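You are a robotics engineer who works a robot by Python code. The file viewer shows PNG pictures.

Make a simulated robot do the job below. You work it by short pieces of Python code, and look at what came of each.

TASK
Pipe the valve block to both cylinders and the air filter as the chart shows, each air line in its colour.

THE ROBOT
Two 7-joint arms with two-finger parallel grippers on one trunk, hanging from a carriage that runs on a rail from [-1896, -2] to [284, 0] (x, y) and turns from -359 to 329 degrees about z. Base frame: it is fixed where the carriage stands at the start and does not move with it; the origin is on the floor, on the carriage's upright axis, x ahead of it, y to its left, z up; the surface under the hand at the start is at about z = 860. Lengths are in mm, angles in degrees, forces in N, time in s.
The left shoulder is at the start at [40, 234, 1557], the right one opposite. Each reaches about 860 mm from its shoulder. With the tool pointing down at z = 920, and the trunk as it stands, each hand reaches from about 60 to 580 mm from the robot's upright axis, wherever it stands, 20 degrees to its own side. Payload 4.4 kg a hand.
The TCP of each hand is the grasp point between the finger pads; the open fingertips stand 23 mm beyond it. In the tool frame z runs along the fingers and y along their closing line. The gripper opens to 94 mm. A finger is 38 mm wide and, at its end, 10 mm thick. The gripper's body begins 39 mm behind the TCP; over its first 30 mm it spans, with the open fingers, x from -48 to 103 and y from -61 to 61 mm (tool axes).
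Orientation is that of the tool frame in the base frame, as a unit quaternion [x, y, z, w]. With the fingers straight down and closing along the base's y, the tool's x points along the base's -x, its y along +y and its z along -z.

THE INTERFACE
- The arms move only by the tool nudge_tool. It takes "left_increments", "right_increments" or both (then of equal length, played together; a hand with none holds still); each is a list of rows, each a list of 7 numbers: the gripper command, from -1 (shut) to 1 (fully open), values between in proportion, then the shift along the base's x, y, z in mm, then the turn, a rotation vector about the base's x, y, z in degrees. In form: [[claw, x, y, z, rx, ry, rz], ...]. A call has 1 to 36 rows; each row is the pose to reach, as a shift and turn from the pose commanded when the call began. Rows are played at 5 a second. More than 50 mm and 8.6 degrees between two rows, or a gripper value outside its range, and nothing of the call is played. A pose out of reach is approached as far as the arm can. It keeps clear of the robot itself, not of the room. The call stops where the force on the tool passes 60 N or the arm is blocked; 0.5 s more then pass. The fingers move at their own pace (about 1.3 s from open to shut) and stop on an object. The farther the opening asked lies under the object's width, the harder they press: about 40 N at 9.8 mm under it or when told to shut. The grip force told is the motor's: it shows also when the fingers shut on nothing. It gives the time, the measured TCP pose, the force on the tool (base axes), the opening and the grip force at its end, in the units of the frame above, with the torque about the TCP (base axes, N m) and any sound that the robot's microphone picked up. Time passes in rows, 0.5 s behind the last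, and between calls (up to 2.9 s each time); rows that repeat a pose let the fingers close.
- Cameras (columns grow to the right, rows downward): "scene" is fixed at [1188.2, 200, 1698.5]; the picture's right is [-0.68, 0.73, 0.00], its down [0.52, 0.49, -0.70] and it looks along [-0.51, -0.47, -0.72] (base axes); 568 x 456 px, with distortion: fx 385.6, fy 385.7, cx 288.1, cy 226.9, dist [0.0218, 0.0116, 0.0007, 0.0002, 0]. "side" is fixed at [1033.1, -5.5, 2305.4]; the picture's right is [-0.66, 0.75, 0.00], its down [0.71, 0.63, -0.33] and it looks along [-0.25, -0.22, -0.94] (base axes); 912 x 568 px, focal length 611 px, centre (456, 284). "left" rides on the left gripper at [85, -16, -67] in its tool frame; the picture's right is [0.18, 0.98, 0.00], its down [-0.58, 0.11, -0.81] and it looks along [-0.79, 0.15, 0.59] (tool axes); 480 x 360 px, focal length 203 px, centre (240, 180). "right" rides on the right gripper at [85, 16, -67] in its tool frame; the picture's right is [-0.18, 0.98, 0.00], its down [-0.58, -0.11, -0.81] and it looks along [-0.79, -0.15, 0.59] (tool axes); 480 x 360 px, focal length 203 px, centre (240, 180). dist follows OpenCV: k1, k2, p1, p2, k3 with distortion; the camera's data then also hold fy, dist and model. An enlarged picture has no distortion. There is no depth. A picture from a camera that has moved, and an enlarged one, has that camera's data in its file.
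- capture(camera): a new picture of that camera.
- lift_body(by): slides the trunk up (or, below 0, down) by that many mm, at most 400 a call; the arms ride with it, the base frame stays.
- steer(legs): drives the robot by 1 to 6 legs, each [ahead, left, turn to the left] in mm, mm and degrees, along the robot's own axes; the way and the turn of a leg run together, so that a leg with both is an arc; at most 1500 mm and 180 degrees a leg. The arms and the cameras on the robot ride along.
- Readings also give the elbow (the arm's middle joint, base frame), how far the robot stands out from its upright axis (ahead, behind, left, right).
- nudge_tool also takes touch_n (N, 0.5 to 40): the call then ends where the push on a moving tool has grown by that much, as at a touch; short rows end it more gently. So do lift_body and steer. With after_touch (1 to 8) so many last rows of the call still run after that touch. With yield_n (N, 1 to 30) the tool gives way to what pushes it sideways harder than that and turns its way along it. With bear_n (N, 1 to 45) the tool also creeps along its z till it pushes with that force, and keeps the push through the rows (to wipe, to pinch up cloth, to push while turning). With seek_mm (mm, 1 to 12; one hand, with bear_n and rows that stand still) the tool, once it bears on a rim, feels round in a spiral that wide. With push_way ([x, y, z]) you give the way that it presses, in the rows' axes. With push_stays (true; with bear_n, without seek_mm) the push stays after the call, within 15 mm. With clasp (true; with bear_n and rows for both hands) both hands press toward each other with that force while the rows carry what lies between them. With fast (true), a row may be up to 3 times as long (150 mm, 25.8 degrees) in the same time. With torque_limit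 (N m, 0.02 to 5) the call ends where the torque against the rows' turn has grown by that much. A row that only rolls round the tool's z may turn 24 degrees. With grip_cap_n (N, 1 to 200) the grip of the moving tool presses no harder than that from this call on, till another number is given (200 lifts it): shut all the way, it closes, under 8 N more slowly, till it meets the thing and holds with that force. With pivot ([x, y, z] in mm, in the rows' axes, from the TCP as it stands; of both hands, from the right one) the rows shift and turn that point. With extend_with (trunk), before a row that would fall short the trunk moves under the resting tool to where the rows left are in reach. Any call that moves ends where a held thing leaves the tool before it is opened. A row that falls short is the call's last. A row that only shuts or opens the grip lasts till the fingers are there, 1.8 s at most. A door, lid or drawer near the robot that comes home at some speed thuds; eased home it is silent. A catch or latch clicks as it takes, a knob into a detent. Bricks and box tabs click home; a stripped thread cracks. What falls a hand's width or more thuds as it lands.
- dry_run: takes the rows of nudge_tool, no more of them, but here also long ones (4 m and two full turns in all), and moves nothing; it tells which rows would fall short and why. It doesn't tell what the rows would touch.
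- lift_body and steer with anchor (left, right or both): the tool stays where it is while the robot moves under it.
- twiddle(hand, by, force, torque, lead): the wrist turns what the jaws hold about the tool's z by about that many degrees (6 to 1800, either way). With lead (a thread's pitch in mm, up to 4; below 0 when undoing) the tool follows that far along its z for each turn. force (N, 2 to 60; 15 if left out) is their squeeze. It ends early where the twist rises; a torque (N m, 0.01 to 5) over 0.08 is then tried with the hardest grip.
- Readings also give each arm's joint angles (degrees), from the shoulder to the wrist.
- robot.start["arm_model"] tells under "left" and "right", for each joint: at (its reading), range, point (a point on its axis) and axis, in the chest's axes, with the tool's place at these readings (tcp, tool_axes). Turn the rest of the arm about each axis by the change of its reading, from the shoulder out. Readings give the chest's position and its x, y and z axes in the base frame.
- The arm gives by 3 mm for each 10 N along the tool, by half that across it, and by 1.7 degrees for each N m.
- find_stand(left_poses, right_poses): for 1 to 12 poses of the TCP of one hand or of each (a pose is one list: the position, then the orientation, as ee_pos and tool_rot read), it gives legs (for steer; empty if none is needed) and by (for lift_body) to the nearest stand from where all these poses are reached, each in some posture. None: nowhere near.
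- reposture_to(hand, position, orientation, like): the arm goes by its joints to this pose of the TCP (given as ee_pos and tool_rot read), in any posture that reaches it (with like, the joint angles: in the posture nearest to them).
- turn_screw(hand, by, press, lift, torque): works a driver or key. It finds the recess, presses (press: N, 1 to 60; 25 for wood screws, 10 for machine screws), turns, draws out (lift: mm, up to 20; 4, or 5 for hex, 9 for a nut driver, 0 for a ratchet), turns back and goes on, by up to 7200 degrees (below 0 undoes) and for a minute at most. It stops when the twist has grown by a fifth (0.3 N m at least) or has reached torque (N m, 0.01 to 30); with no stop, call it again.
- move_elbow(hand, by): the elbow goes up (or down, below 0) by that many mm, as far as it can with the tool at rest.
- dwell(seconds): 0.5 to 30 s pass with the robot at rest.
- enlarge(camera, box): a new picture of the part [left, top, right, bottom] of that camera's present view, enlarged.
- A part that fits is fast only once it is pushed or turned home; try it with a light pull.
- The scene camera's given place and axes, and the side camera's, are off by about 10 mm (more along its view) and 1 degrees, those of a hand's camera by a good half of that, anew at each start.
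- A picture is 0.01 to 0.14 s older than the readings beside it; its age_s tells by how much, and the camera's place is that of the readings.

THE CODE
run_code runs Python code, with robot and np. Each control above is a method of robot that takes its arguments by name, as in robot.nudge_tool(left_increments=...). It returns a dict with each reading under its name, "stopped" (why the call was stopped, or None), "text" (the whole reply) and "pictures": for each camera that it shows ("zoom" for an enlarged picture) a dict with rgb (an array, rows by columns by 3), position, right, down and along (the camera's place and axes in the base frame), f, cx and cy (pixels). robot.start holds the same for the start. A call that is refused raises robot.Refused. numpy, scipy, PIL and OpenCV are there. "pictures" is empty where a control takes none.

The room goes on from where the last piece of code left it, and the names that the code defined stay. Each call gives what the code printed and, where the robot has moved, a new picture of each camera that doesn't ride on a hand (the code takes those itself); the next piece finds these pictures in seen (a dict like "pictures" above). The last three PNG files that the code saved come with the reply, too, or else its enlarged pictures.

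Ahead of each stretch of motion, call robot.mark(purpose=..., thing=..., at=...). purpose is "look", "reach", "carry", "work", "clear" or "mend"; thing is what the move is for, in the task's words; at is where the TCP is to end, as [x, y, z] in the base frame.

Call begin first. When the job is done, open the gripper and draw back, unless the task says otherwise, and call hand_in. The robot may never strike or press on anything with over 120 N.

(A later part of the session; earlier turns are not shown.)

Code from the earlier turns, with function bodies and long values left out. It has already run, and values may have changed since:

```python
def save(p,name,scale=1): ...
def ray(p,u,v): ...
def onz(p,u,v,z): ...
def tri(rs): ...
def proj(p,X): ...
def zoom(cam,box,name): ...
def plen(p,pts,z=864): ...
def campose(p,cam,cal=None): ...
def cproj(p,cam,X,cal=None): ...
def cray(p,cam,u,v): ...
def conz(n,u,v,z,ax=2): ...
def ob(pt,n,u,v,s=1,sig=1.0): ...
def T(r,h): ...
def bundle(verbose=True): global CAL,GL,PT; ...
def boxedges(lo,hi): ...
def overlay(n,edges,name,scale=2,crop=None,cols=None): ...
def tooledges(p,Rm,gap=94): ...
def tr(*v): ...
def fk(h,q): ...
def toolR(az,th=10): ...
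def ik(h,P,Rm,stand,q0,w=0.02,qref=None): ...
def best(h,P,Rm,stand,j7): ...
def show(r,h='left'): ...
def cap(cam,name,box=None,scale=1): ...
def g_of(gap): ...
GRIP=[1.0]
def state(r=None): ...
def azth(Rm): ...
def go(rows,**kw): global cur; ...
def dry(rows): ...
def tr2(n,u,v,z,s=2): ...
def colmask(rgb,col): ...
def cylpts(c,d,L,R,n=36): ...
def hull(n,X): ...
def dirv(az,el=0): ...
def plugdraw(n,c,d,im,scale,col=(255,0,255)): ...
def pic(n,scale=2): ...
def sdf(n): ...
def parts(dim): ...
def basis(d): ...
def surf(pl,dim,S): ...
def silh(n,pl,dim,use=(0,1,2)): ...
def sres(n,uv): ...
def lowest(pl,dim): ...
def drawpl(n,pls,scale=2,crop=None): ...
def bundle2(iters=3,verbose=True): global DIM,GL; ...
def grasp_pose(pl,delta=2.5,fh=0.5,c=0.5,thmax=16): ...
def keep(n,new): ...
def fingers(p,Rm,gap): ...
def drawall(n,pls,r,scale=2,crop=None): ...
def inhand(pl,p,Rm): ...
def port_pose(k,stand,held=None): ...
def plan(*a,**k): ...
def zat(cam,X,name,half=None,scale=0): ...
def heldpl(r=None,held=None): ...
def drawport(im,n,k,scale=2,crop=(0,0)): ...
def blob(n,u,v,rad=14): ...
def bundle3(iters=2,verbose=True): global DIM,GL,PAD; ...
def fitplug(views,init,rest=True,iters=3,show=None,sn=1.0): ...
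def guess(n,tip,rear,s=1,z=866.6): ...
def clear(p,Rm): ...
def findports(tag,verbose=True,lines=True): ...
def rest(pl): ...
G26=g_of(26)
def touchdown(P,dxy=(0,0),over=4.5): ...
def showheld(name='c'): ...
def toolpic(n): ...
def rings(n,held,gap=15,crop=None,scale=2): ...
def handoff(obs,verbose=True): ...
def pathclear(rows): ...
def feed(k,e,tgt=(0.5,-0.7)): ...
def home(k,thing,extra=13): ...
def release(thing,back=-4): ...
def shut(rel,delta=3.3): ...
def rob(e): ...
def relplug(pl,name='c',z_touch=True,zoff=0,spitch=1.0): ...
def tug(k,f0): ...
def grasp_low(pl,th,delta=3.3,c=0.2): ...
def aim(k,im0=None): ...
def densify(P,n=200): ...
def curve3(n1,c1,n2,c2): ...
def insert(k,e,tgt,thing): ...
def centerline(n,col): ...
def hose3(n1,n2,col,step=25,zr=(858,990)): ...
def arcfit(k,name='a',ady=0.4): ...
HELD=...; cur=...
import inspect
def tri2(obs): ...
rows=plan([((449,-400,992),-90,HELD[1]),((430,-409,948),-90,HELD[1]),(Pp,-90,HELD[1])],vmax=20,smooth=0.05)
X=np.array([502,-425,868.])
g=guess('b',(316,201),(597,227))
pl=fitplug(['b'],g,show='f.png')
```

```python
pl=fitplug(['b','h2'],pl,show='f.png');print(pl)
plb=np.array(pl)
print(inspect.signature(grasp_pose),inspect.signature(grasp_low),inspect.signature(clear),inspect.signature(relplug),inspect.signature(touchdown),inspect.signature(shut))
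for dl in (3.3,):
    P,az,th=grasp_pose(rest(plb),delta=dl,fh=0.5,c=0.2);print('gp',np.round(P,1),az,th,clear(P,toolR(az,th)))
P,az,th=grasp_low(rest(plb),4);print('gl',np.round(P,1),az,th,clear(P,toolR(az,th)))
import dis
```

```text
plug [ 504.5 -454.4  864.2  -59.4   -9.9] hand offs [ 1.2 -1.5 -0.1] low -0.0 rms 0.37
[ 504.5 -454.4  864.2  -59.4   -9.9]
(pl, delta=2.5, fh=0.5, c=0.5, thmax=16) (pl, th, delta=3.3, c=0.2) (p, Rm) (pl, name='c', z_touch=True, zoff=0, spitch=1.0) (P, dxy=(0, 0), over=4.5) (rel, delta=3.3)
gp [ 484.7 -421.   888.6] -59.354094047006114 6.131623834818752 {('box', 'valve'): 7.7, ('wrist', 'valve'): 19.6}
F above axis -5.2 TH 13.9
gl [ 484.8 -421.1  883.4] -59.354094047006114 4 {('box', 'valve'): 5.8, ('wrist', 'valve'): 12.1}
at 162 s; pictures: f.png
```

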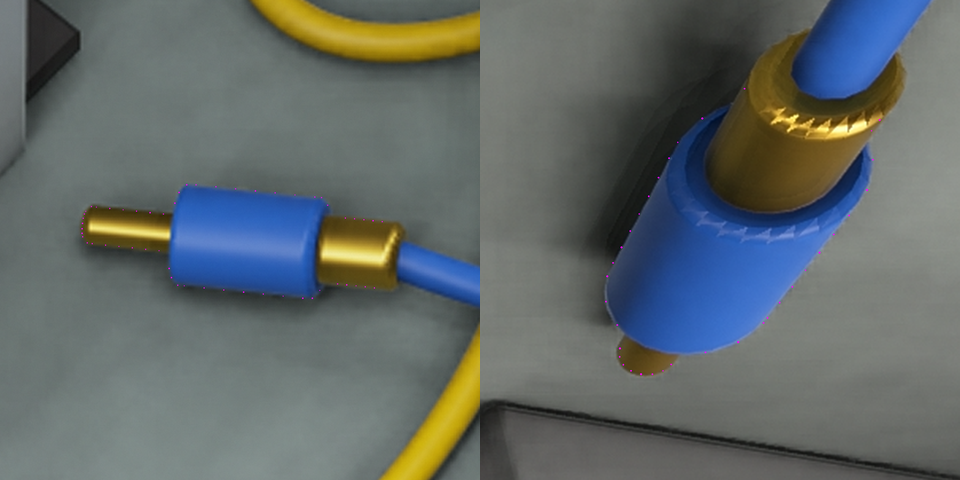

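```python
ypts=np.array([conz('b',u,v,862.4) for u,v in [(712,20),(720,100),(715,180),(700,245),(675,300),(640,380),(600,435),(560,472),(480,527),(470,5),(520,32),(590,42),(670,28)]])
print(np.round(ypts,1))
def corners(P,az,th,gap):
    R=toolR(az,th); 
    R=R.as_matrix() if hasattr(R,'as_matrix') else R
    out={}
    for sx,nx in ((-19,'front'),(19,'rear')):
        for sy in (-gap/2-10,-gap/2,gap/2,gap/2+10):
            out[(nx,sy)]=(np.array(P)+R@np.array([sx,sy,23.])).round(1)
    return out
for th_ in (4,6):
    P,az,th=grasp_low(rest(plb),th_)
    for k,v in corners(P,az,th,26).items(): print(k,v)
a=np.radians(-59.4);fw=np.array([np.cos(a),np.sin(a)]);lt=np.array([-fw[1],fw[0]])
print('yellow in plug frame (s behind the tip, left):',np.round(np.c_[-(ypts[:,:2]-plb[:2])@fw,(ypts[:,:2]-plb[:2])@lt],1))
```

```text
[[ 432.3 -426.9  862.4]
 [ 443.1 -415.8  862.4]
 [ 455.2 -406.5  862.4]
 [ 466.3 -400.4  862.4]
 [ 477.  -396.8  862.4]
 [ 492.4 -391.4  862.4]
 [ 504.8 -389.8  862.4]
 [ 514.5 -390.3  862.4]
 [ 531.3 -393.8  862.4]
 [ 458.3 -460.1  862.4]
 [ 456.4 -450.2  862.4]
 [ 449.7 -439.9  862.4]
 [ 438.4 -431.3  862.4]]
F above axis -5.2 TH 13.9
('front', -23.0) [ 475.4 -450.5  861.8]
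('front', -13.0) [ 484.  -445.4  861.8]
('front', 13.0) [ 506.4 -432.2  861.8]
('front', 23.0) [ 515.  -427.1  861.8]
('rear', -23.0) [ 456.1 -417.9  859.1]
('rear', -13.0) [ 464.7 -412.8  859.1]
('rear', 13.0) [ 487.1 -399.6  859.1]
('rear', 23.0) [ 495.7 -394.5  859.1]
F above axis -3.9 TH 15.9
('front', -23.0) [ 475.6 -450.7  863.1]
('front', -13.0) [ 484.2 -445.6  863.1]
('front', 13.0) [ 506.5 -432.4  863.1]
('front', 23.0) [ 515.1 -427.3  863.1]
('rear', -23.0) [ 456.3 -418.2  859.1]
('rear', -13.0) [ 464.9 -413.1  859.1]
('rear', 13.0) [ 487.3 -399.9  859.1]
('rear', 23.0) [ 495.9 -394.8  859.1]
yellow in plug frame (s behind the tip, left): [[ 60.4 -48.1]
 [ 64.4 -33.2]
 [ 66.3 -18. ]
 [ 65.9  -5.3]
 [ 63.5   5.7]
 [ 60.3  21.7]
 [ 55.5  33.2]
 [ 50.   41.3]
 [ 38.5  54. ]
 [ 18.6 -42.7]
 [ 28.1 -39.3]
 [ 40.4 -39.8]
 [ 53.5 -45.1]]
at 162 s; pictures: none, as the robot has not moved
```

```python
def heldof(pl,P,az,th):
    R=toolR(az,th);R=R.as_matrix() if hasattr(R,'as_matrix') else R
    t=R.T@(np.array(pl[:3])-P);return (list(t),th-pl[4])
for th_ in (4,5,6):
    P,az,th=grasp_low(rest(plb),th_)
    H=heldof(rest(plb),P,az,th);Pi=port_pose('D',-14.8,H)
    print(th_,np.round(H[0],1),round(H[1],1),np.round(Pi,1),clear(Pi,toolR(-90,H[1])),clear(P,toolR(az,th)))
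print(clear(port_pose('CO',-14.8),toolR(-90,HELD[1])))
```

```text
F above axis -5.2 TH 13.9
4 [-37.2  -0.   21.8] 13.9 [ 529.5 -444.   912.8] {('box', 'valve'): -2.0, ('rail', 'valve'): 11.4, ('white', 'valve'): 16.4, ('fing', 'valve'): 2.4} {('box', 'valve'): 5.8, ('wrist', 'valve'): 12.1}
F above axis -4.5 TH 14.9
5 [-37.1  -0.   22.8] 14.9 [ 529.5 -443.7  913.1] {('box', 'valve'): -1.0, ('rail', 'valve'): 12.5, ('white', 'valve'): 17.8, ('fing', 'valve'): 2.4} {('box', 'valve'): 6.9, ('wrist', 'valve'): 14.2}
F above axis -3.9 TH 15.9
6 [-36.9  -0.   23.7] 15.9 [ 529.5 -443.4  913.3] {('box', 'valve'): -0.2, ('rail', 'valve'): 13.5, ('white', 'valve'): 19.3, ('fing', 'valve'): 2.3} {('box', 'valve'): 7.9, ('wrist', 'valve'): 16.2}
{('box', 'clamp'): 2.6, ('box', 'clampcyl'): 16.9, ('rail', 'clamp'): 10.5, ('white', 'clamp'): 19.8, ('fing', 'clamp'): 2.6}
at 162 s; pictures: none, as the robot has not moved
```

```python
pl=rest(plb)
P,az,th=grasp_low(pl,7)
release('blue air line',-2)
p0=np.array(cur['left']['ee_pos']) if 'left' in cur else None
print(p0, P)
```

```text
F above axis -3.2 TH 16.9
t 163.1 stopped None pos [399.9, -443.5, 920.0] F [0.3, -1.0, 0.7] Tq [-0.01, 0.03, 0.0] gap 25.9 gf 0.0 q [16.3, 29.2, -49.3, 98.5, 20.9, -79.9, 55.4] el [654.8, -202.6, 1120.3]
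   az,th [-90.01, 12.58] roll -0.08 rows 3 chest z 1437.2
    ["left joints allow a turn about the tool's z of: [290.0, -160.0]"]
None [ 484.4 -420.5  884.3]
at 163 s; pictures: scene, side
```

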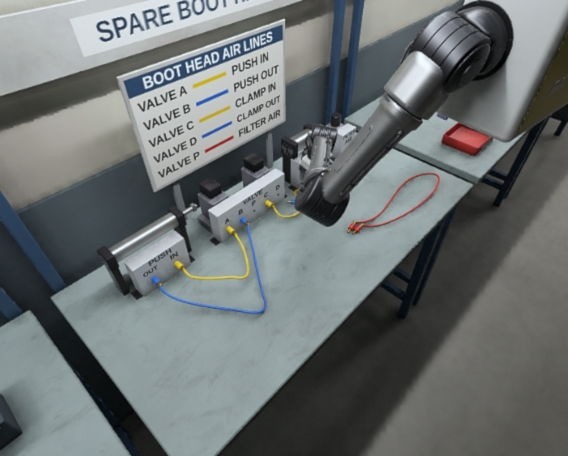

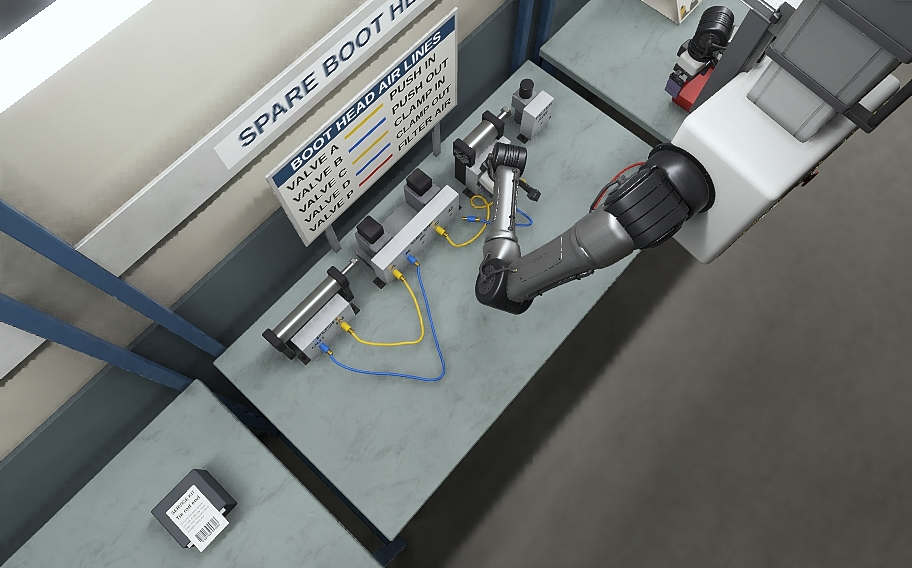

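```python
p0=np.array([399.9,-443.5,920.0])
rows=plan([(p0+[0,10,24],-90,12.6),((430,-424,948),-80,11),(P+[-4,1,38],az-2,th+0.5),(P+[0,0,8],az,th)],vmax=20,smooth=0.04,grip=G26)
print(len(rows),pathclear(rows));print(np.round(rows,1))
```

```text
Traceback (most recent call last):
  File "code102", line 2, in <module>
    rows=plan([(p0+[0,10,24],-90,12.6),((430,-424,948),-80,11),(P+[-4,1,38],az-2,th+0.5),(P+[0,0,8],az,th)],vmax=20,smooth=0.04,grip=G26)
  File "code28", line 4, in plan
    rows=_plan(*a,**k);prev=np.zeros(3)
  File "code19", line 33, in plan
    for fr,val in (grip or []):
                   ^^^^^^^^^^
TypeError: 'float' object is not iterable
at 163 s; pictures: none, as the robot has not moved
```

```python
print(GRIP,G26)
rows=plan([(p0+[0,10,24],-90,12.6),((430,-424,948),-80,11),(P+[-4,1,38],az-2,th+0.5),(P+[0,0,8],az,th)],vmax=20,smooth=0.04)
print(len(rows),pathclear(rows));print(np.round(rows,1))
```

```text
[-0.44680851063829785] -0.44680851063829785
10 {('box', 'clamp'): 8.3, ('box', 'clampcyl'): 19.1, ('rail', 'clamp'): 12.8, ('fing', 'clamp'): 5.1, ('box', 'valve'): 9.0}
[[ -0.4   0.    1.8   4.4  -0.   -0.    0. ]
 [ -0.4   0.1   6.4  15.2  -0.   -0.    0. ]
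 [ -0.4  11.1  13.5  25.4   0.6  -0.    3.7]
 [ -0.4  28.8  18.7  26.8   1.5   0.1   9.6]
 [ -0.4  45.7  20.9  20.    2.7   0.3  15.8]
 [ -0.4  62.2  22.4  11.6   3.8   0.7  21.9]
 [ -0.4  77.9  23.7   2.1   4.8   1.1  27.7]
 [ -0.4  82.7  23.5 -14.1   5.3   1.3  29.7]
 [ -0.4  84.   23.1 -24.3   5.4   1.4  30.4]
 [ -0.4  84.5  23.  -27.7   5.5   1.4  30.6]]
at 163 s; pictures: none, as the robot has not moved
```

```python
robot.mark(purpose='reach',thing='free plug of the short blue air line',at=[float(v) for v in P])
r=go(rows);state()
rel=relplug(pl,z_touch=False);print(rel)
```

```text
t 165.4 stopped None pos [484.4, -421.3, 892.0] F [-0.3, 0.2, -0.2] Tq [0.03, 0.01, -0.01] gap 25.9 gf 0.1 q [7.3, 32.2, -37.5, 97.2, 23.1, -81.6, 74.7] el [683.7, -158.8, 1115.3]
   az,th [-59.19, 7.08] roll 0.07 rows 10 chest z 1437.2
    ["left joints allow a turn about the tool's z of: [310.0, -140.0]"]
plug [ 504.6 -453.9  864.4  -59.    -9.4] edge 0.58 delta 3.3 lateral 0.2 F above axis 3.7 TH 16.4 yaw 0.2
(array([ 504.6, -453.9,  864.4,  -59. ,   -9.4]), array([ 484.6, -421.2,  891.1]), array([[-0.5,  0.9,  0.1],
       [ 0.9,  0.5, -0.1],
       [-0.1, -0. , -1. ]]))
at 165 s; pictures: scene, side, c.png
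```

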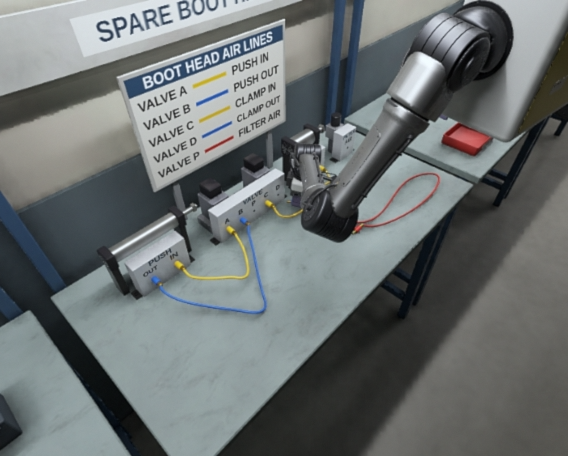

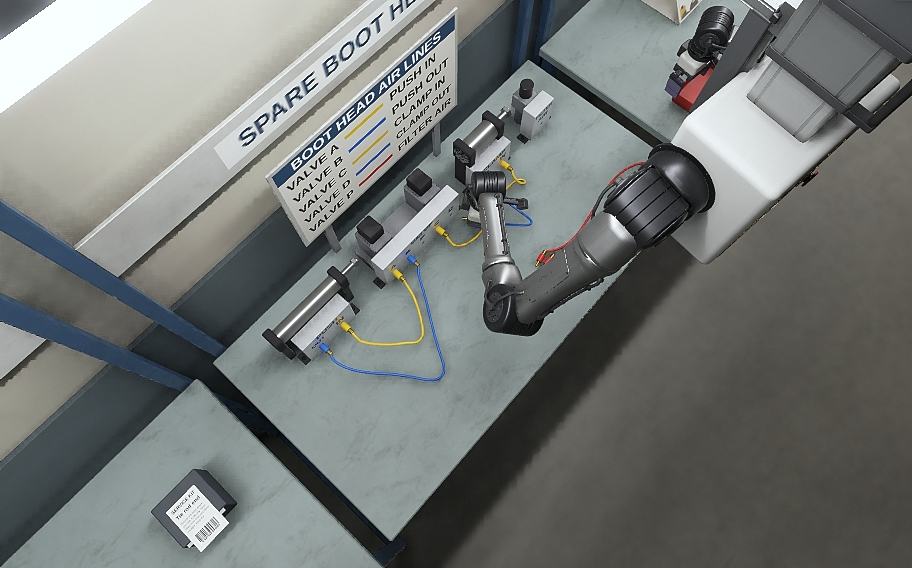

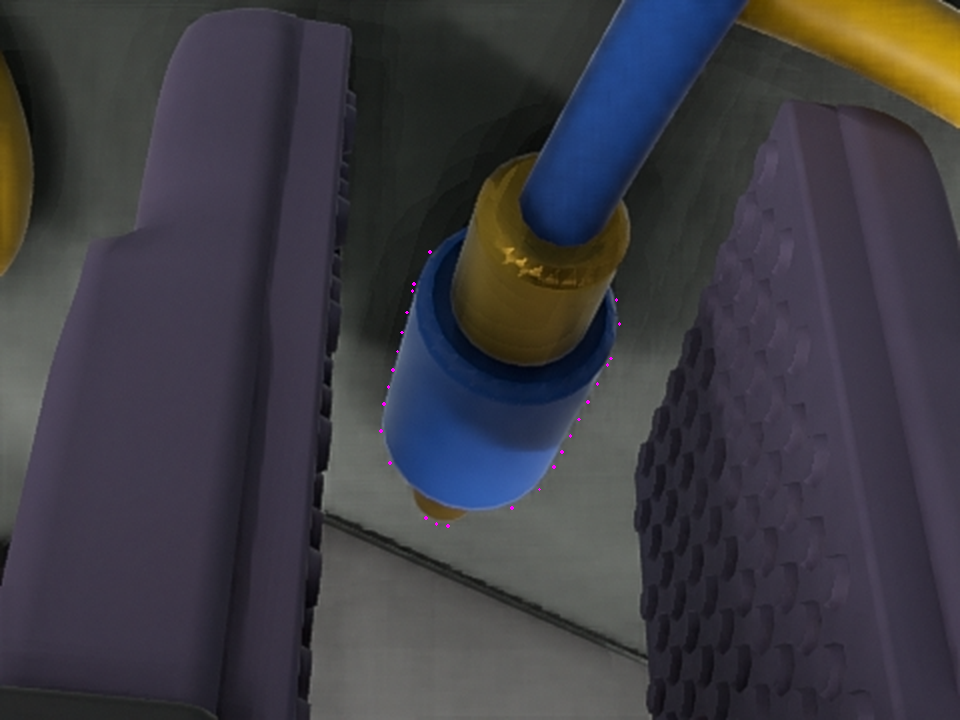

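```python
touchdown(P,(0,0))
rel=relplug(pl);print(rel[0])
```

```text
t 166.7 stopped stopped in row 4 (left hand): the force on the tool changed by as much as was asked; the commanded pose now lies on the row's line, as far along as the tool got pos [484.9, -422.1, 884.9] F [-0.2, -0.5, 0.9] Tq [0.0, 0.02, 0.0] gap 25.9 gf 0.0 q [7.3, 31.8, -37.7, 96.0, 22.8, -80.6, 74.4] el [680.1, -160.8, 1113.8]
   az,th [-59.34, 7.08] roll 0.08 rows 7 chest z 1437.1
    ["left joints allow a turn about the tool's z of: [310.0, -140.0]", "stopped in row 4 (left hand): the force on the tool changed by as much as was asked; the commanded pose now lies on the row's line, as far along as the tool got"]
low corner z 860.2
plug [ 506.5 -455.6  864.5  -58.9   -9.7] edge 0.44 delta 2.9 lateral 0.1 F above axis -3.1 TH 16.8 yaw 0.3
[ 506.5 -455.6  864.5  -58.9   -9.7]
at 167 s; pictures: scene, side, c.png
```

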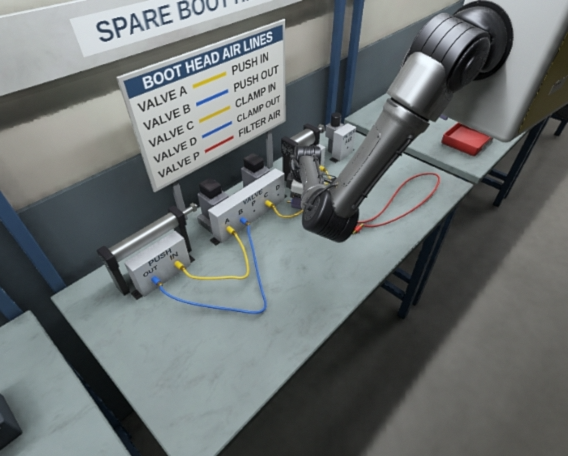

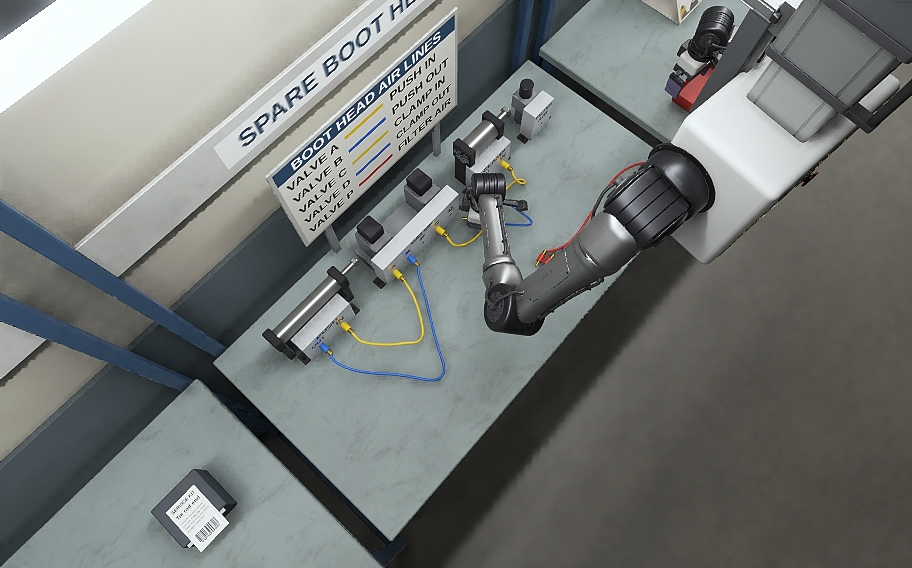

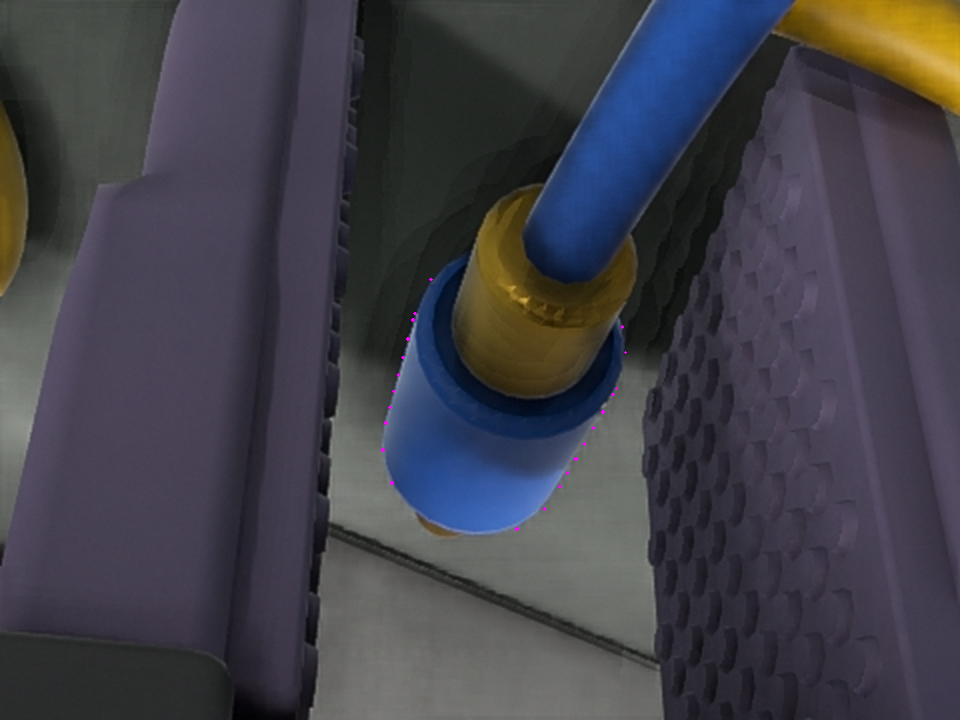

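```python
HELD=shut(rel,3.3);print(HELD)
cap('left','c',[200,100,290,205],0);im0=rings('c',HELD,13)
im0.save('r.png') if hasattr(im0,'save') else print(type(im0))
```

```text
t 167.9 stopped None pos [484.9, -422.2, 884.9] F [0.7, 1.0, -0.7] Tq [0.0, 0.02, 0.02] gap 13.4 gf 40.2 q [7.3, 31.8, -37.7, 96.0, 22.8, -80.6, 74.4] el [680.1, -160.8, 1113.8]
   az,th [-59.19, 7.08] roll 0.07 rows 3 chest z 1437.2
    ["left joints allow a turn about the tool's z of: [310.0, -140.0]"]
held (array([-36.3,   0. ,  24.6]), np.float64(16.758235469732888))
(array([-36.3,   0. ,  24.6]), np.float64(16.758235469732888))
<class 'numpy.ndarray'>
at 168 s; pictures: scene, side, 470_zoom.png
```

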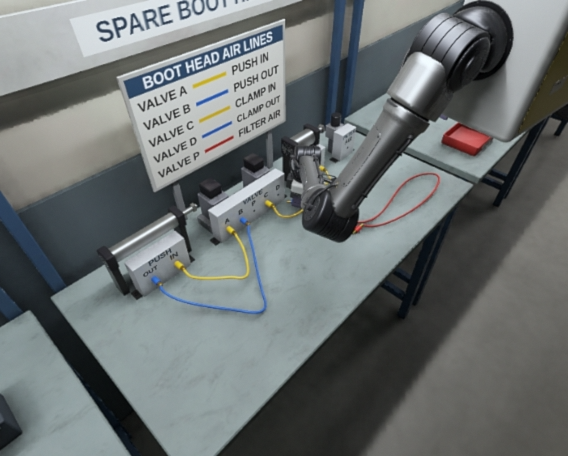

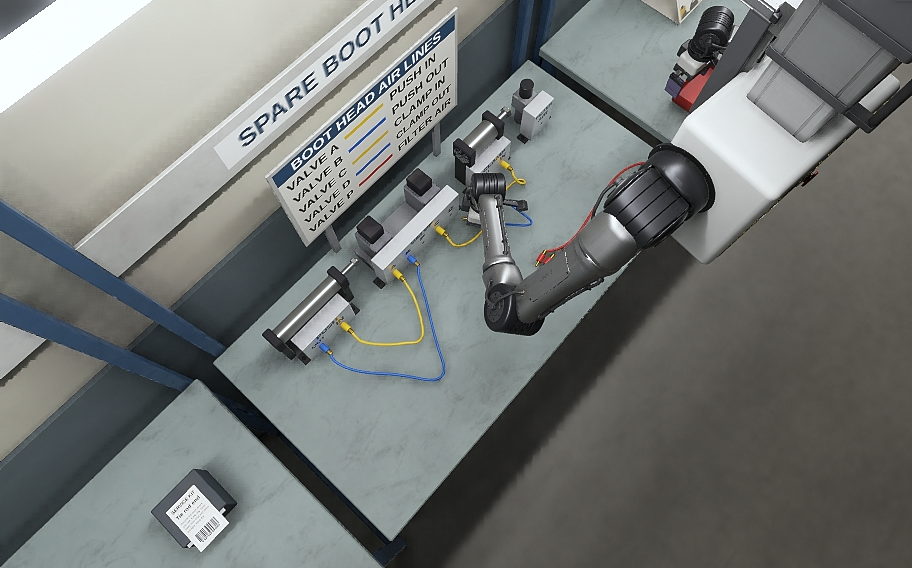

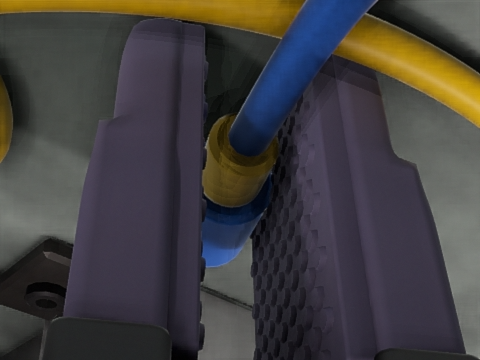

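```python
Pp=np.array(port_pose('D',10))+[0.8,0,0.8];print(Pp)
p0=np.array([484.9,-422.2,884.9])
rows=plan([(p0+[1,1,14],-61,8),((508,-417,914),-77,13.5),(Pp,-90,HELD[1])],vmax=14,smooth=0.05)
pc=pathclear(rows);print(len(rows),pc)
assert min(pc.values())>3
robot.mark(purpose='carry',thing='blue air line to valve port D',at=[float(v) for v in Pp])
r=go(rows);state()
e=aim('D',im0);print(e)
```

```text
[ 530.3 -418.7  914.5]
8 {('box', 'valve'): 7.7}
t 170.0 stopped None pos [528.4, -418.6, 914.6] F [-0.8, -0.6, 0.1] Tq [0.05, 0.03, 0.08] gap 13.4 gf 39.6 q [5.4, 45.4, -42.4, 105.3, 23.3, -67.3, 52.6] el [752.1, -152.5, 1165.6]
   az,th [-90.15, 16.66] roll 0.1 rows 8 chest z 1437.2
    ["left joints allow a turn about the tool's z of: [290.0, -180.0]"]
[('P', [-0.0, 3.9], np.float64(0.86))]
reading: tip - port [-1.2 10.1  0.9]  picture pose: [0.4 9.  0.2]
hand true - picture pose [-0.15, 0.3, -0.48, -0.0, -0.01, -0.0] res [-0.0, 0.0]
camera: tip - port [ 0.3  9.3 -0.3]
[ 0.3  9.3 -0.3]
at 172 s; pictures: scene, side, c.png
```

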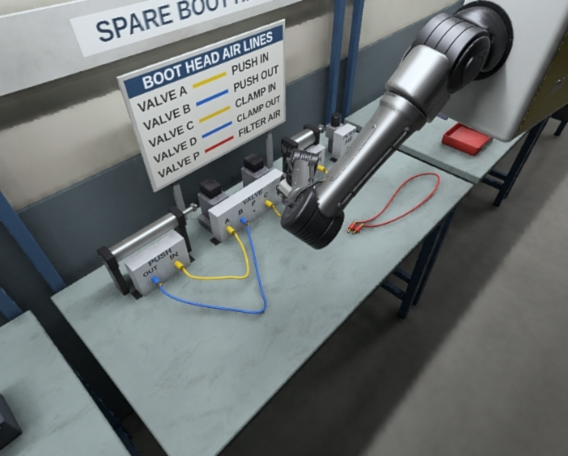

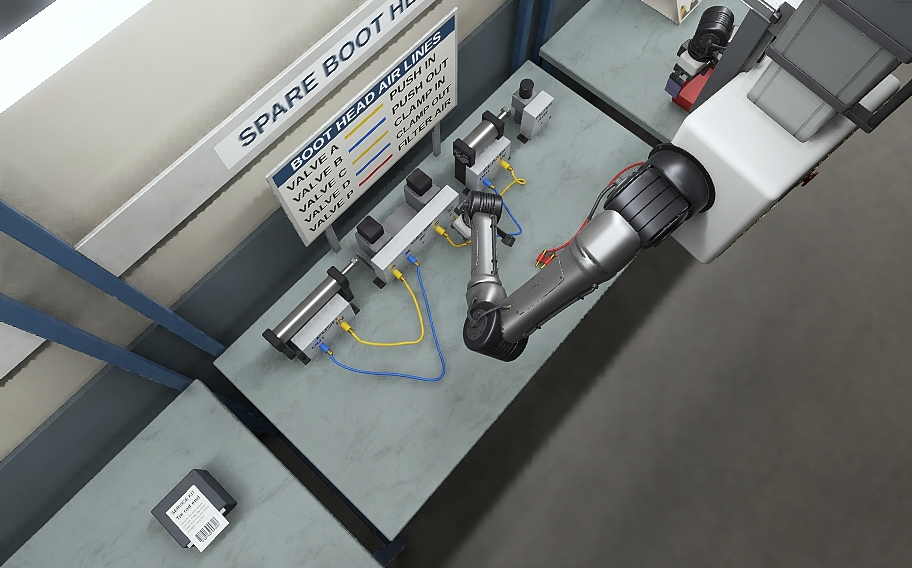

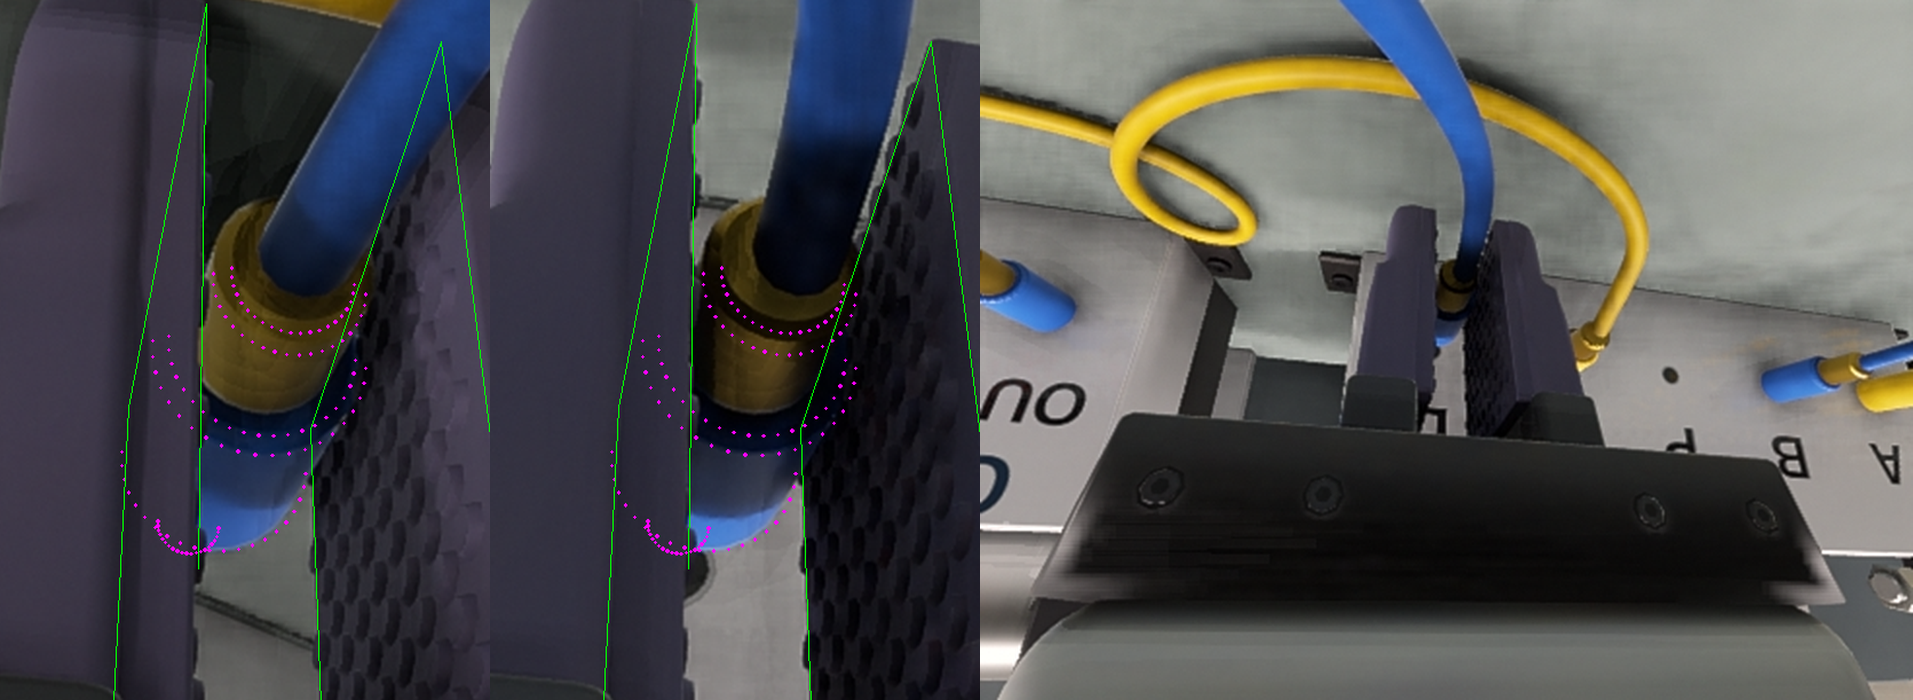

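```python
d=insert('D',e,(0.0,0.3),'blue air line into valve port D')
print(d)
```

```text
t 176.7 stopped stopped in row 7 (left hand): the force on the tool changed by as much as was asked; the commanded pose now lies on the row's line, as far along as the tool got pos [530.3, -431.2, 915.8] F [0.8, -1.7, 0.0] Tq [-0.04, -0.01, 0.15] gap 13.4 gf 40.0 q [7.0, 44.7, -42.2, 103.4, 24.4, -67.4, 51.3] el [745.2, -155.4, 1162.3]
   az,th [-90.04, 16.67] roll 0.25 rows 9 chest z 1437.2
    ["left joints allow a turn about the tool's z of: [290.0, -180.0]", "stopped in row 7 (left hand): the force on the tool changed by as much as was asked; the commanded pose now lies on the row's line, as far along as the tool got"]
depth 3.3
t 178.2 stopped stopped in row 5 (left hand): the force on the tool changed by as much as was asked; the commanded pose now lies on the row's line, as far along as the tool got pos [531.2, -437.8, 915.7] F [2.0, 2.1, -0.5] Tq [0.03, -0.05, 0.15] gap 13.4 gf 40.1 q [7.8, 44.3, -42.2, 102.4, 24.9, -67.5, 50.6] el [744.0, -164.0, 1162.3]
   az,th [-90.05, 16.51] roll 0.25 rows 6 chest z 1437.1
    ["left joints allow a turn about the tool's z of: [290.0, -180.0]", "stopped in row 5 (left hand): the force on the tool changed by as much as was asked; the commanded pose now lies on the row's line, as far along as the tool got"]
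depth 9.9
t 179.3 stopped None pos [531.6, -443.0, 914.8] F [1.3, 17.2, 6.7] Tq [-0.14, -0.04, 0.14] gap 13.4 gf 39.7 q [8.9, 43.8, -42.1, 101.3, 25.8, -67.6, 49.6] el [742.0, -168.2, 1160.1]
   az,th [-90.14, 16.26] roll 0.18 rows 5 chest z 1437.1
    ["left joints allow a turn about the tool's z of: [290.0, -190.0]", 'heard: snap']
tip - port [  2.  -14.2   0.8]
9.875072603446313
at 179 s; pictures: scene, side
```

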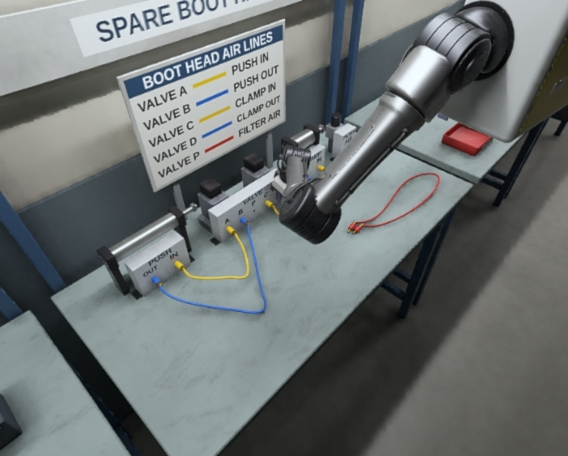

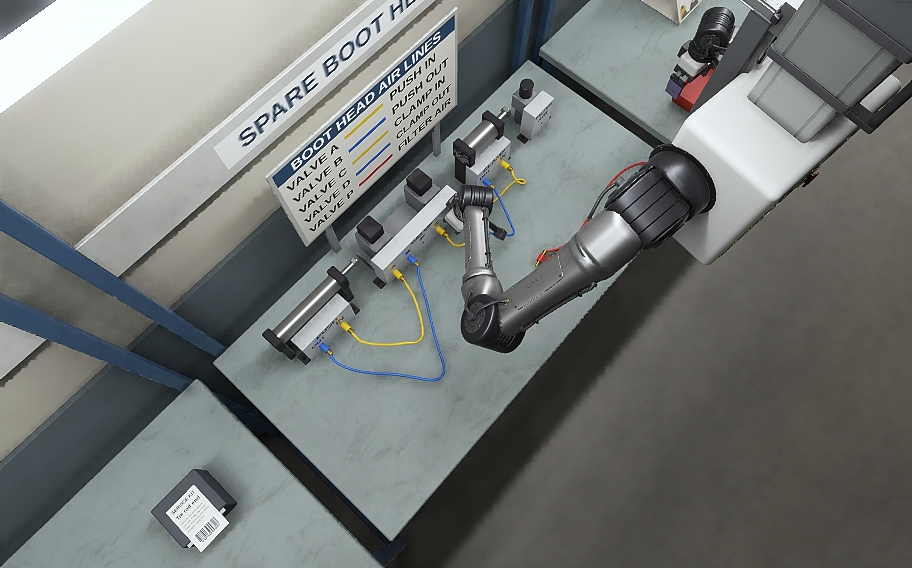

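```python
tug('D',17.2)
X=np.array([455,-222,866.])
zat('side',X,'b',26,1)
zat('scene',X,'a',22,1)
```

```text
t 180.4 stopped None pos [531.6, -442.9, 914.6] F [1.6, -4.1, -2.4] Tq [0.03, -0.03, 0.06] gap 13.4 gf 40.0 q [8.2, 44.0, -42.0, 101.7, 25.1, -67.3, 50.0] el [739.2, -167.2, 1163.0]
   az,th [-90.06, 16.75] roll 0.17 rows 5 chest z 1437.6
    ["left joints allow a turn about the tool's z of: [290.0, -180.0]"]
tip - port [  2.1 -14.2   0.9]
at 180 s; pictures: scene, side, b.png, a.png
```

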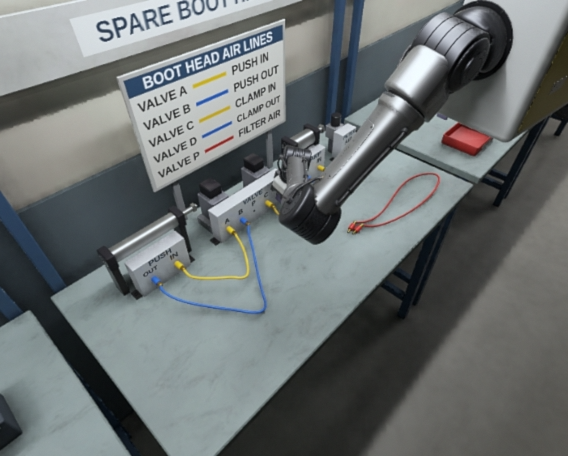

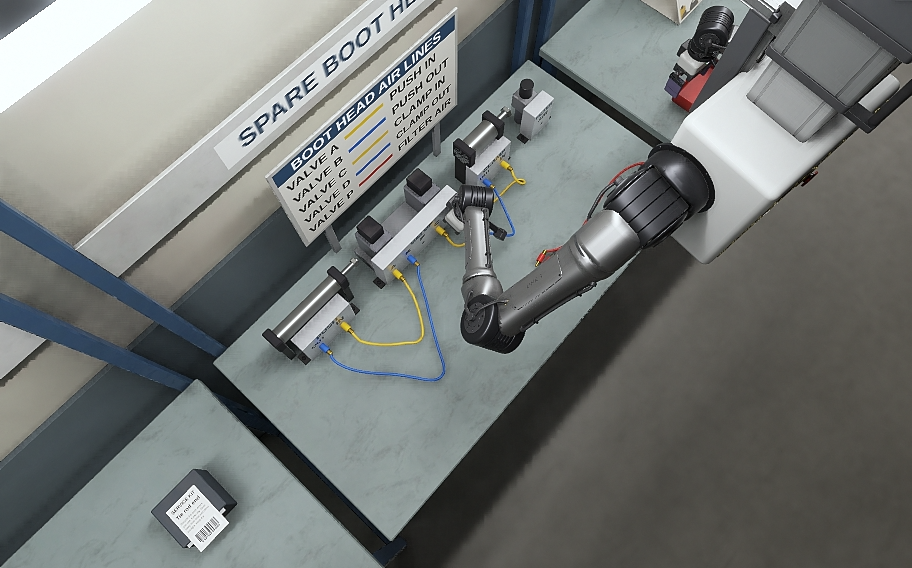

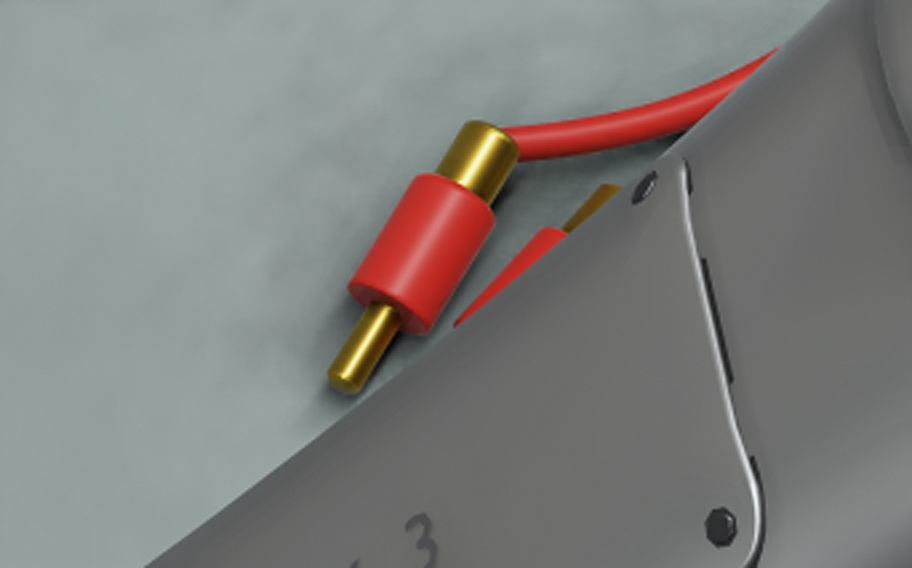

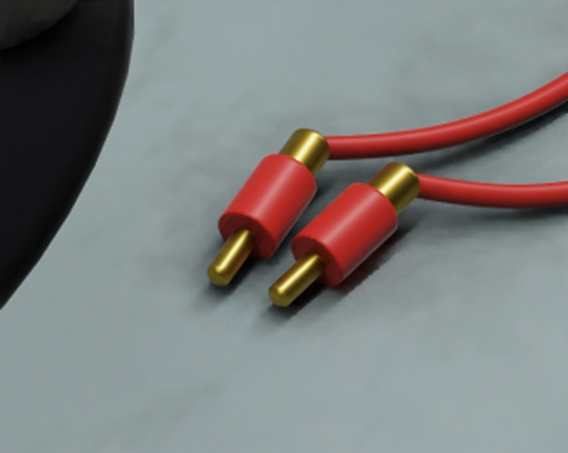

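```python
print(tri2([('b',345,378),('a',218,275)]),tri2([('b',490,140),('a',312,141)]))
print(tri2([('b',390,308),('a',244,235)]))
ga=guess('a',(218,275),(313,140));gb=guess('a',(279,297),(405,175));print(ga,gb)
ga[4]=-10;gb[4]=-10
pa=fitplug(['a','b'],ga,show='f.png');print(pa)
pb=fitplug(['a'],gb,show='f2.png');print(pb)
cap('scene','w',[335,160,455,245],1)
```

```text
(array([ 479.3, -224.7,  864.8]), [0.2, 0.2]) (array([ 435. , -231.8,  872.5]), [0.2, 0.2])
(array([ 466.4, -226.8,  867.1]), [0.5, 0.5])
[ 481.  -224.   866.6   11.7    0. ] [ 477.  -209.3  866.6    2.5    0. ]
plug [ 480.7 -224.3  865.     9.3   -6.9] hand offs [0. 0. 0.] low -0.1 rms 0.29
[ 480.7 -224.3  865.     9.3   -6.9]
plug [ 476.4 -210.2  865.1   -1.2   -6.9] hand offs [0. 0. 0.] low 0.0 rms 0.28
[ 476.4 -210.2  865.1   -1.2   -6.9]
at 180 s; pictures: f.png, f2.png, w.png
```

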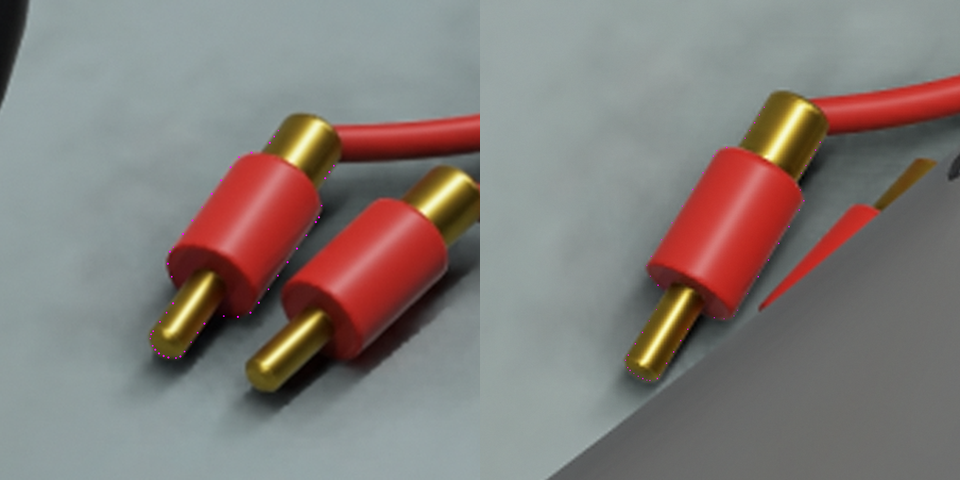

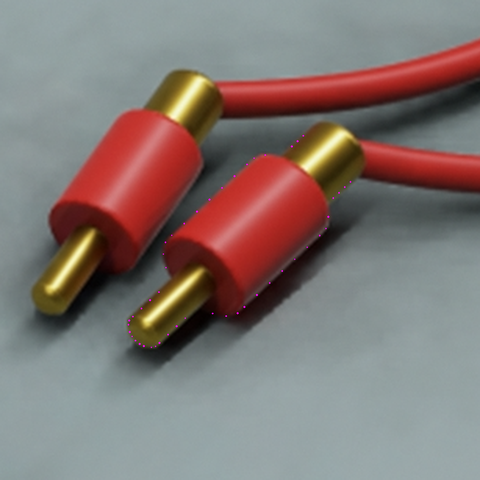

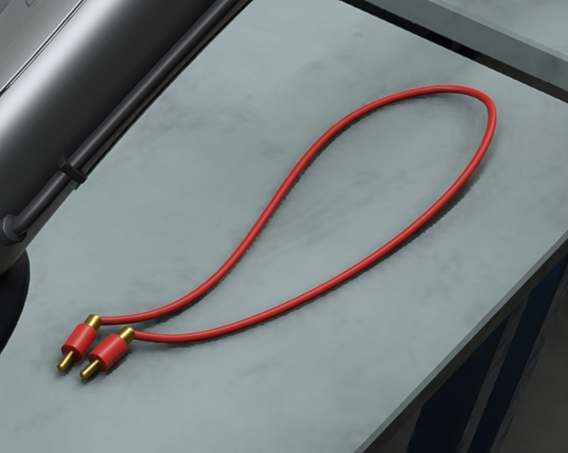

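```python
print('ra hose 3D:')
# points along ra's hose in side zoom 'b' and the scene zoom 'a'
A=np.array([(328,148),(360,147),(400,142),(440,134),(470,125),(520,102),(560,80)],float)
B=np.array([(520,143),(560,139),(600,131),(650,116),(700,97),(740,77)],float)
from scipy.interpolate import interp1d
tA=np.linspace(0,len(A)-1,200);Ad=interp1d(np.arange(len(A)),A,axis=0)(tA)
for u,v in B:
    best_=min((tri2([('b',u,v),('a',a[0],a[1])]) for a in Ad[::2]),key=lambda t:t[1][0])
    print(best_)
sa=[(100,320),(130,317),(160,310),(190,297),(215,280),(240,252),(265,215),(290,180),(330,132),(380,103),(440,90),(485,98)]
sb=[(135,336),(165,338),(200,335),(240,325),(290,304),(340,279),(400,240),(450,195),(485,145),(492,115)]
print(np.round([conz('w',u,v,862.3) for u,v in sa],1))
print(np.round([conz('w',u,v,862.3) for u,v in sb],1))
```

```text
ra hose 3D:
(array([ 431.2, -228.6,  869.6]), [0.0, 0.0])
(array([ 426.2, -224.3,  869.3]), [0.0, 0.0])
(array([ 420.8, -220.5,  868.9]), [0.1, 0.1])
(array([ 413. , -216.2,  868.1]), [0.0, 0.0])
(array([ 404.7, -212.3,  867.4]), [0.0, 0.0])
(array([ 397.4, -209.8,  866.8]), [0.0, 0.0])
[[ 424.6 -234.   862.3]
 [ 408.7 -221.4  862.3]
 [ 389.7 -210.9  862.3]
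 [ 365.7 -203.6  862.3]
 [ 340.3 -200.9  862.3]
 [ 305.1 -204.2  862.3]
 [ 260.6 -212.7  862.3]
 [ 216.1 -220.5  862.3]
 [ 149.  -228.7  862.3]
 [  93.2 -219.9  862.3]
 [  48.1 -195.4  862.3]
 [  33.7 -166.1  862.3]]
[[ 421.  -208.7  862.3]
 [ 409.1 -193.5  862.3]
 [ 391.1 -178.6  862.3]
 [ 365.3 -164.8  862.3]
 [ 325.7 -151.8  862.3]
 [ 281.7 -140.5  862.3]
 [ 219.1 -131.3  862.3]
 [ 152.5 -129.9  862.3]
 [  84.5 -139.1  862.3]
 [  48.8 -152.4  862.3]]
at 180 s; pictures: none, as the robot has not moved
```

```python
print('table end',np.round([conz('w',u,v,859.4) for u,v in [(345,0),(568,100)]],0),'front',np.round([conz('w',u,v,859.4) for u,v in [(568,230),(355,453)]],0))
pl=rest(np.array(pa));print(pl)
for th_ in (7,9):
    P,az,th=grasp_low(pl,th_);H=heldof(pl,P,az,th);Pi=port_pose('F',-14.8,H)
    print(np.round(P,1),az,th,np.round(H[0],1),H[1],np.round(Pi,1),clear(Pi,toolR(-90,H[1])))
P,az,th=grasp_low(pl,8)
p0=np.array([531.6,-442.9,914.6])
L=np.array([382.0,-210.9,886.0])
rows=plan([(p0+[0,10,26],-90,16.5),((490,-360,975),-70,10),(L+[4,-8,50],-24,1),(L+[0,0,16],-20,0)],vmax=36,smooth=0.05)
print(len(rows),pathclear(rows));print(dry(rows))
```

```text
table end [[ -10. -310.  859.]
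 [ -11. -121.  859.]] front [[126. -53. 859.]
 [409. -53. 859.]]
[ 480.7 -224.3  865.1    9.3   -6.9]
F above axis -3.1 TH 13.9
[ 441.9 -230.7  884.3] 9.33826919435489 7 [-36.7   0.   23.8] 13.870818770989903 [ 162.  -444.   914.9] {('box', 'filter'): -0.2, ('rail', 'filter'): 11.4, ('white', 'filter'): 17.9, ('fing', 'filter'): 2.4}
F above axis -1.8 TH 15.9
[ 441.3 -230.8  884.8] 9.33826919435489 9 [-36.3   0.   25.7] 15.870818770989903 [ 162.  -443.4  915.4] {('box', 'filter'): 1.3, ('rail', 'filter'): 13.5, ('fing', 'filter'): 2.3}
F above axis -2.5 TH 14.9
13 {('box', 'valve'): 9.8, ('rail', 'valve'): 18.3, ('fing', 'valve'): 6.4}
13 every row is in reach
None
at 180 s; pictures: scene, side
```

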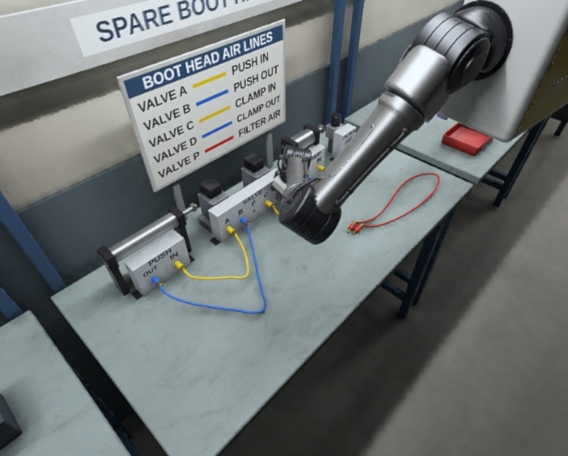

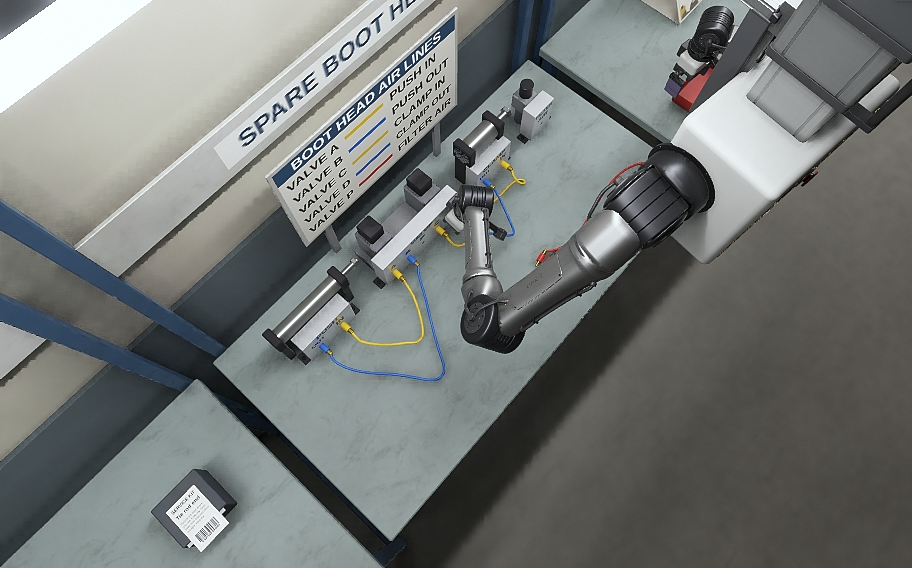

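```python
H=heldof(pl,P,az,th);Pi=np.array(port_pose('F',-16,H))
rr=plan([(p0+[0,10,26],-90,16.5),((490,-360,975),-70,10),(L+[4,-8,50],-24,1),(L,-20,0),(P+[-20,5,16],0,5),(P,az,th),(P+[-5,-5,60],0,9),((300,-340,1020),-50,12),((170,-410,1000),-88,H[1]),(Pi+[0,26,0],-90,H[1]),(Pi,-90,H[1])],vmax=50,smooth=0.01)
print(len(rr));dry(rr)
```

```text
30
30 every row is in reach
at 180 s; pictures: scene, side
```

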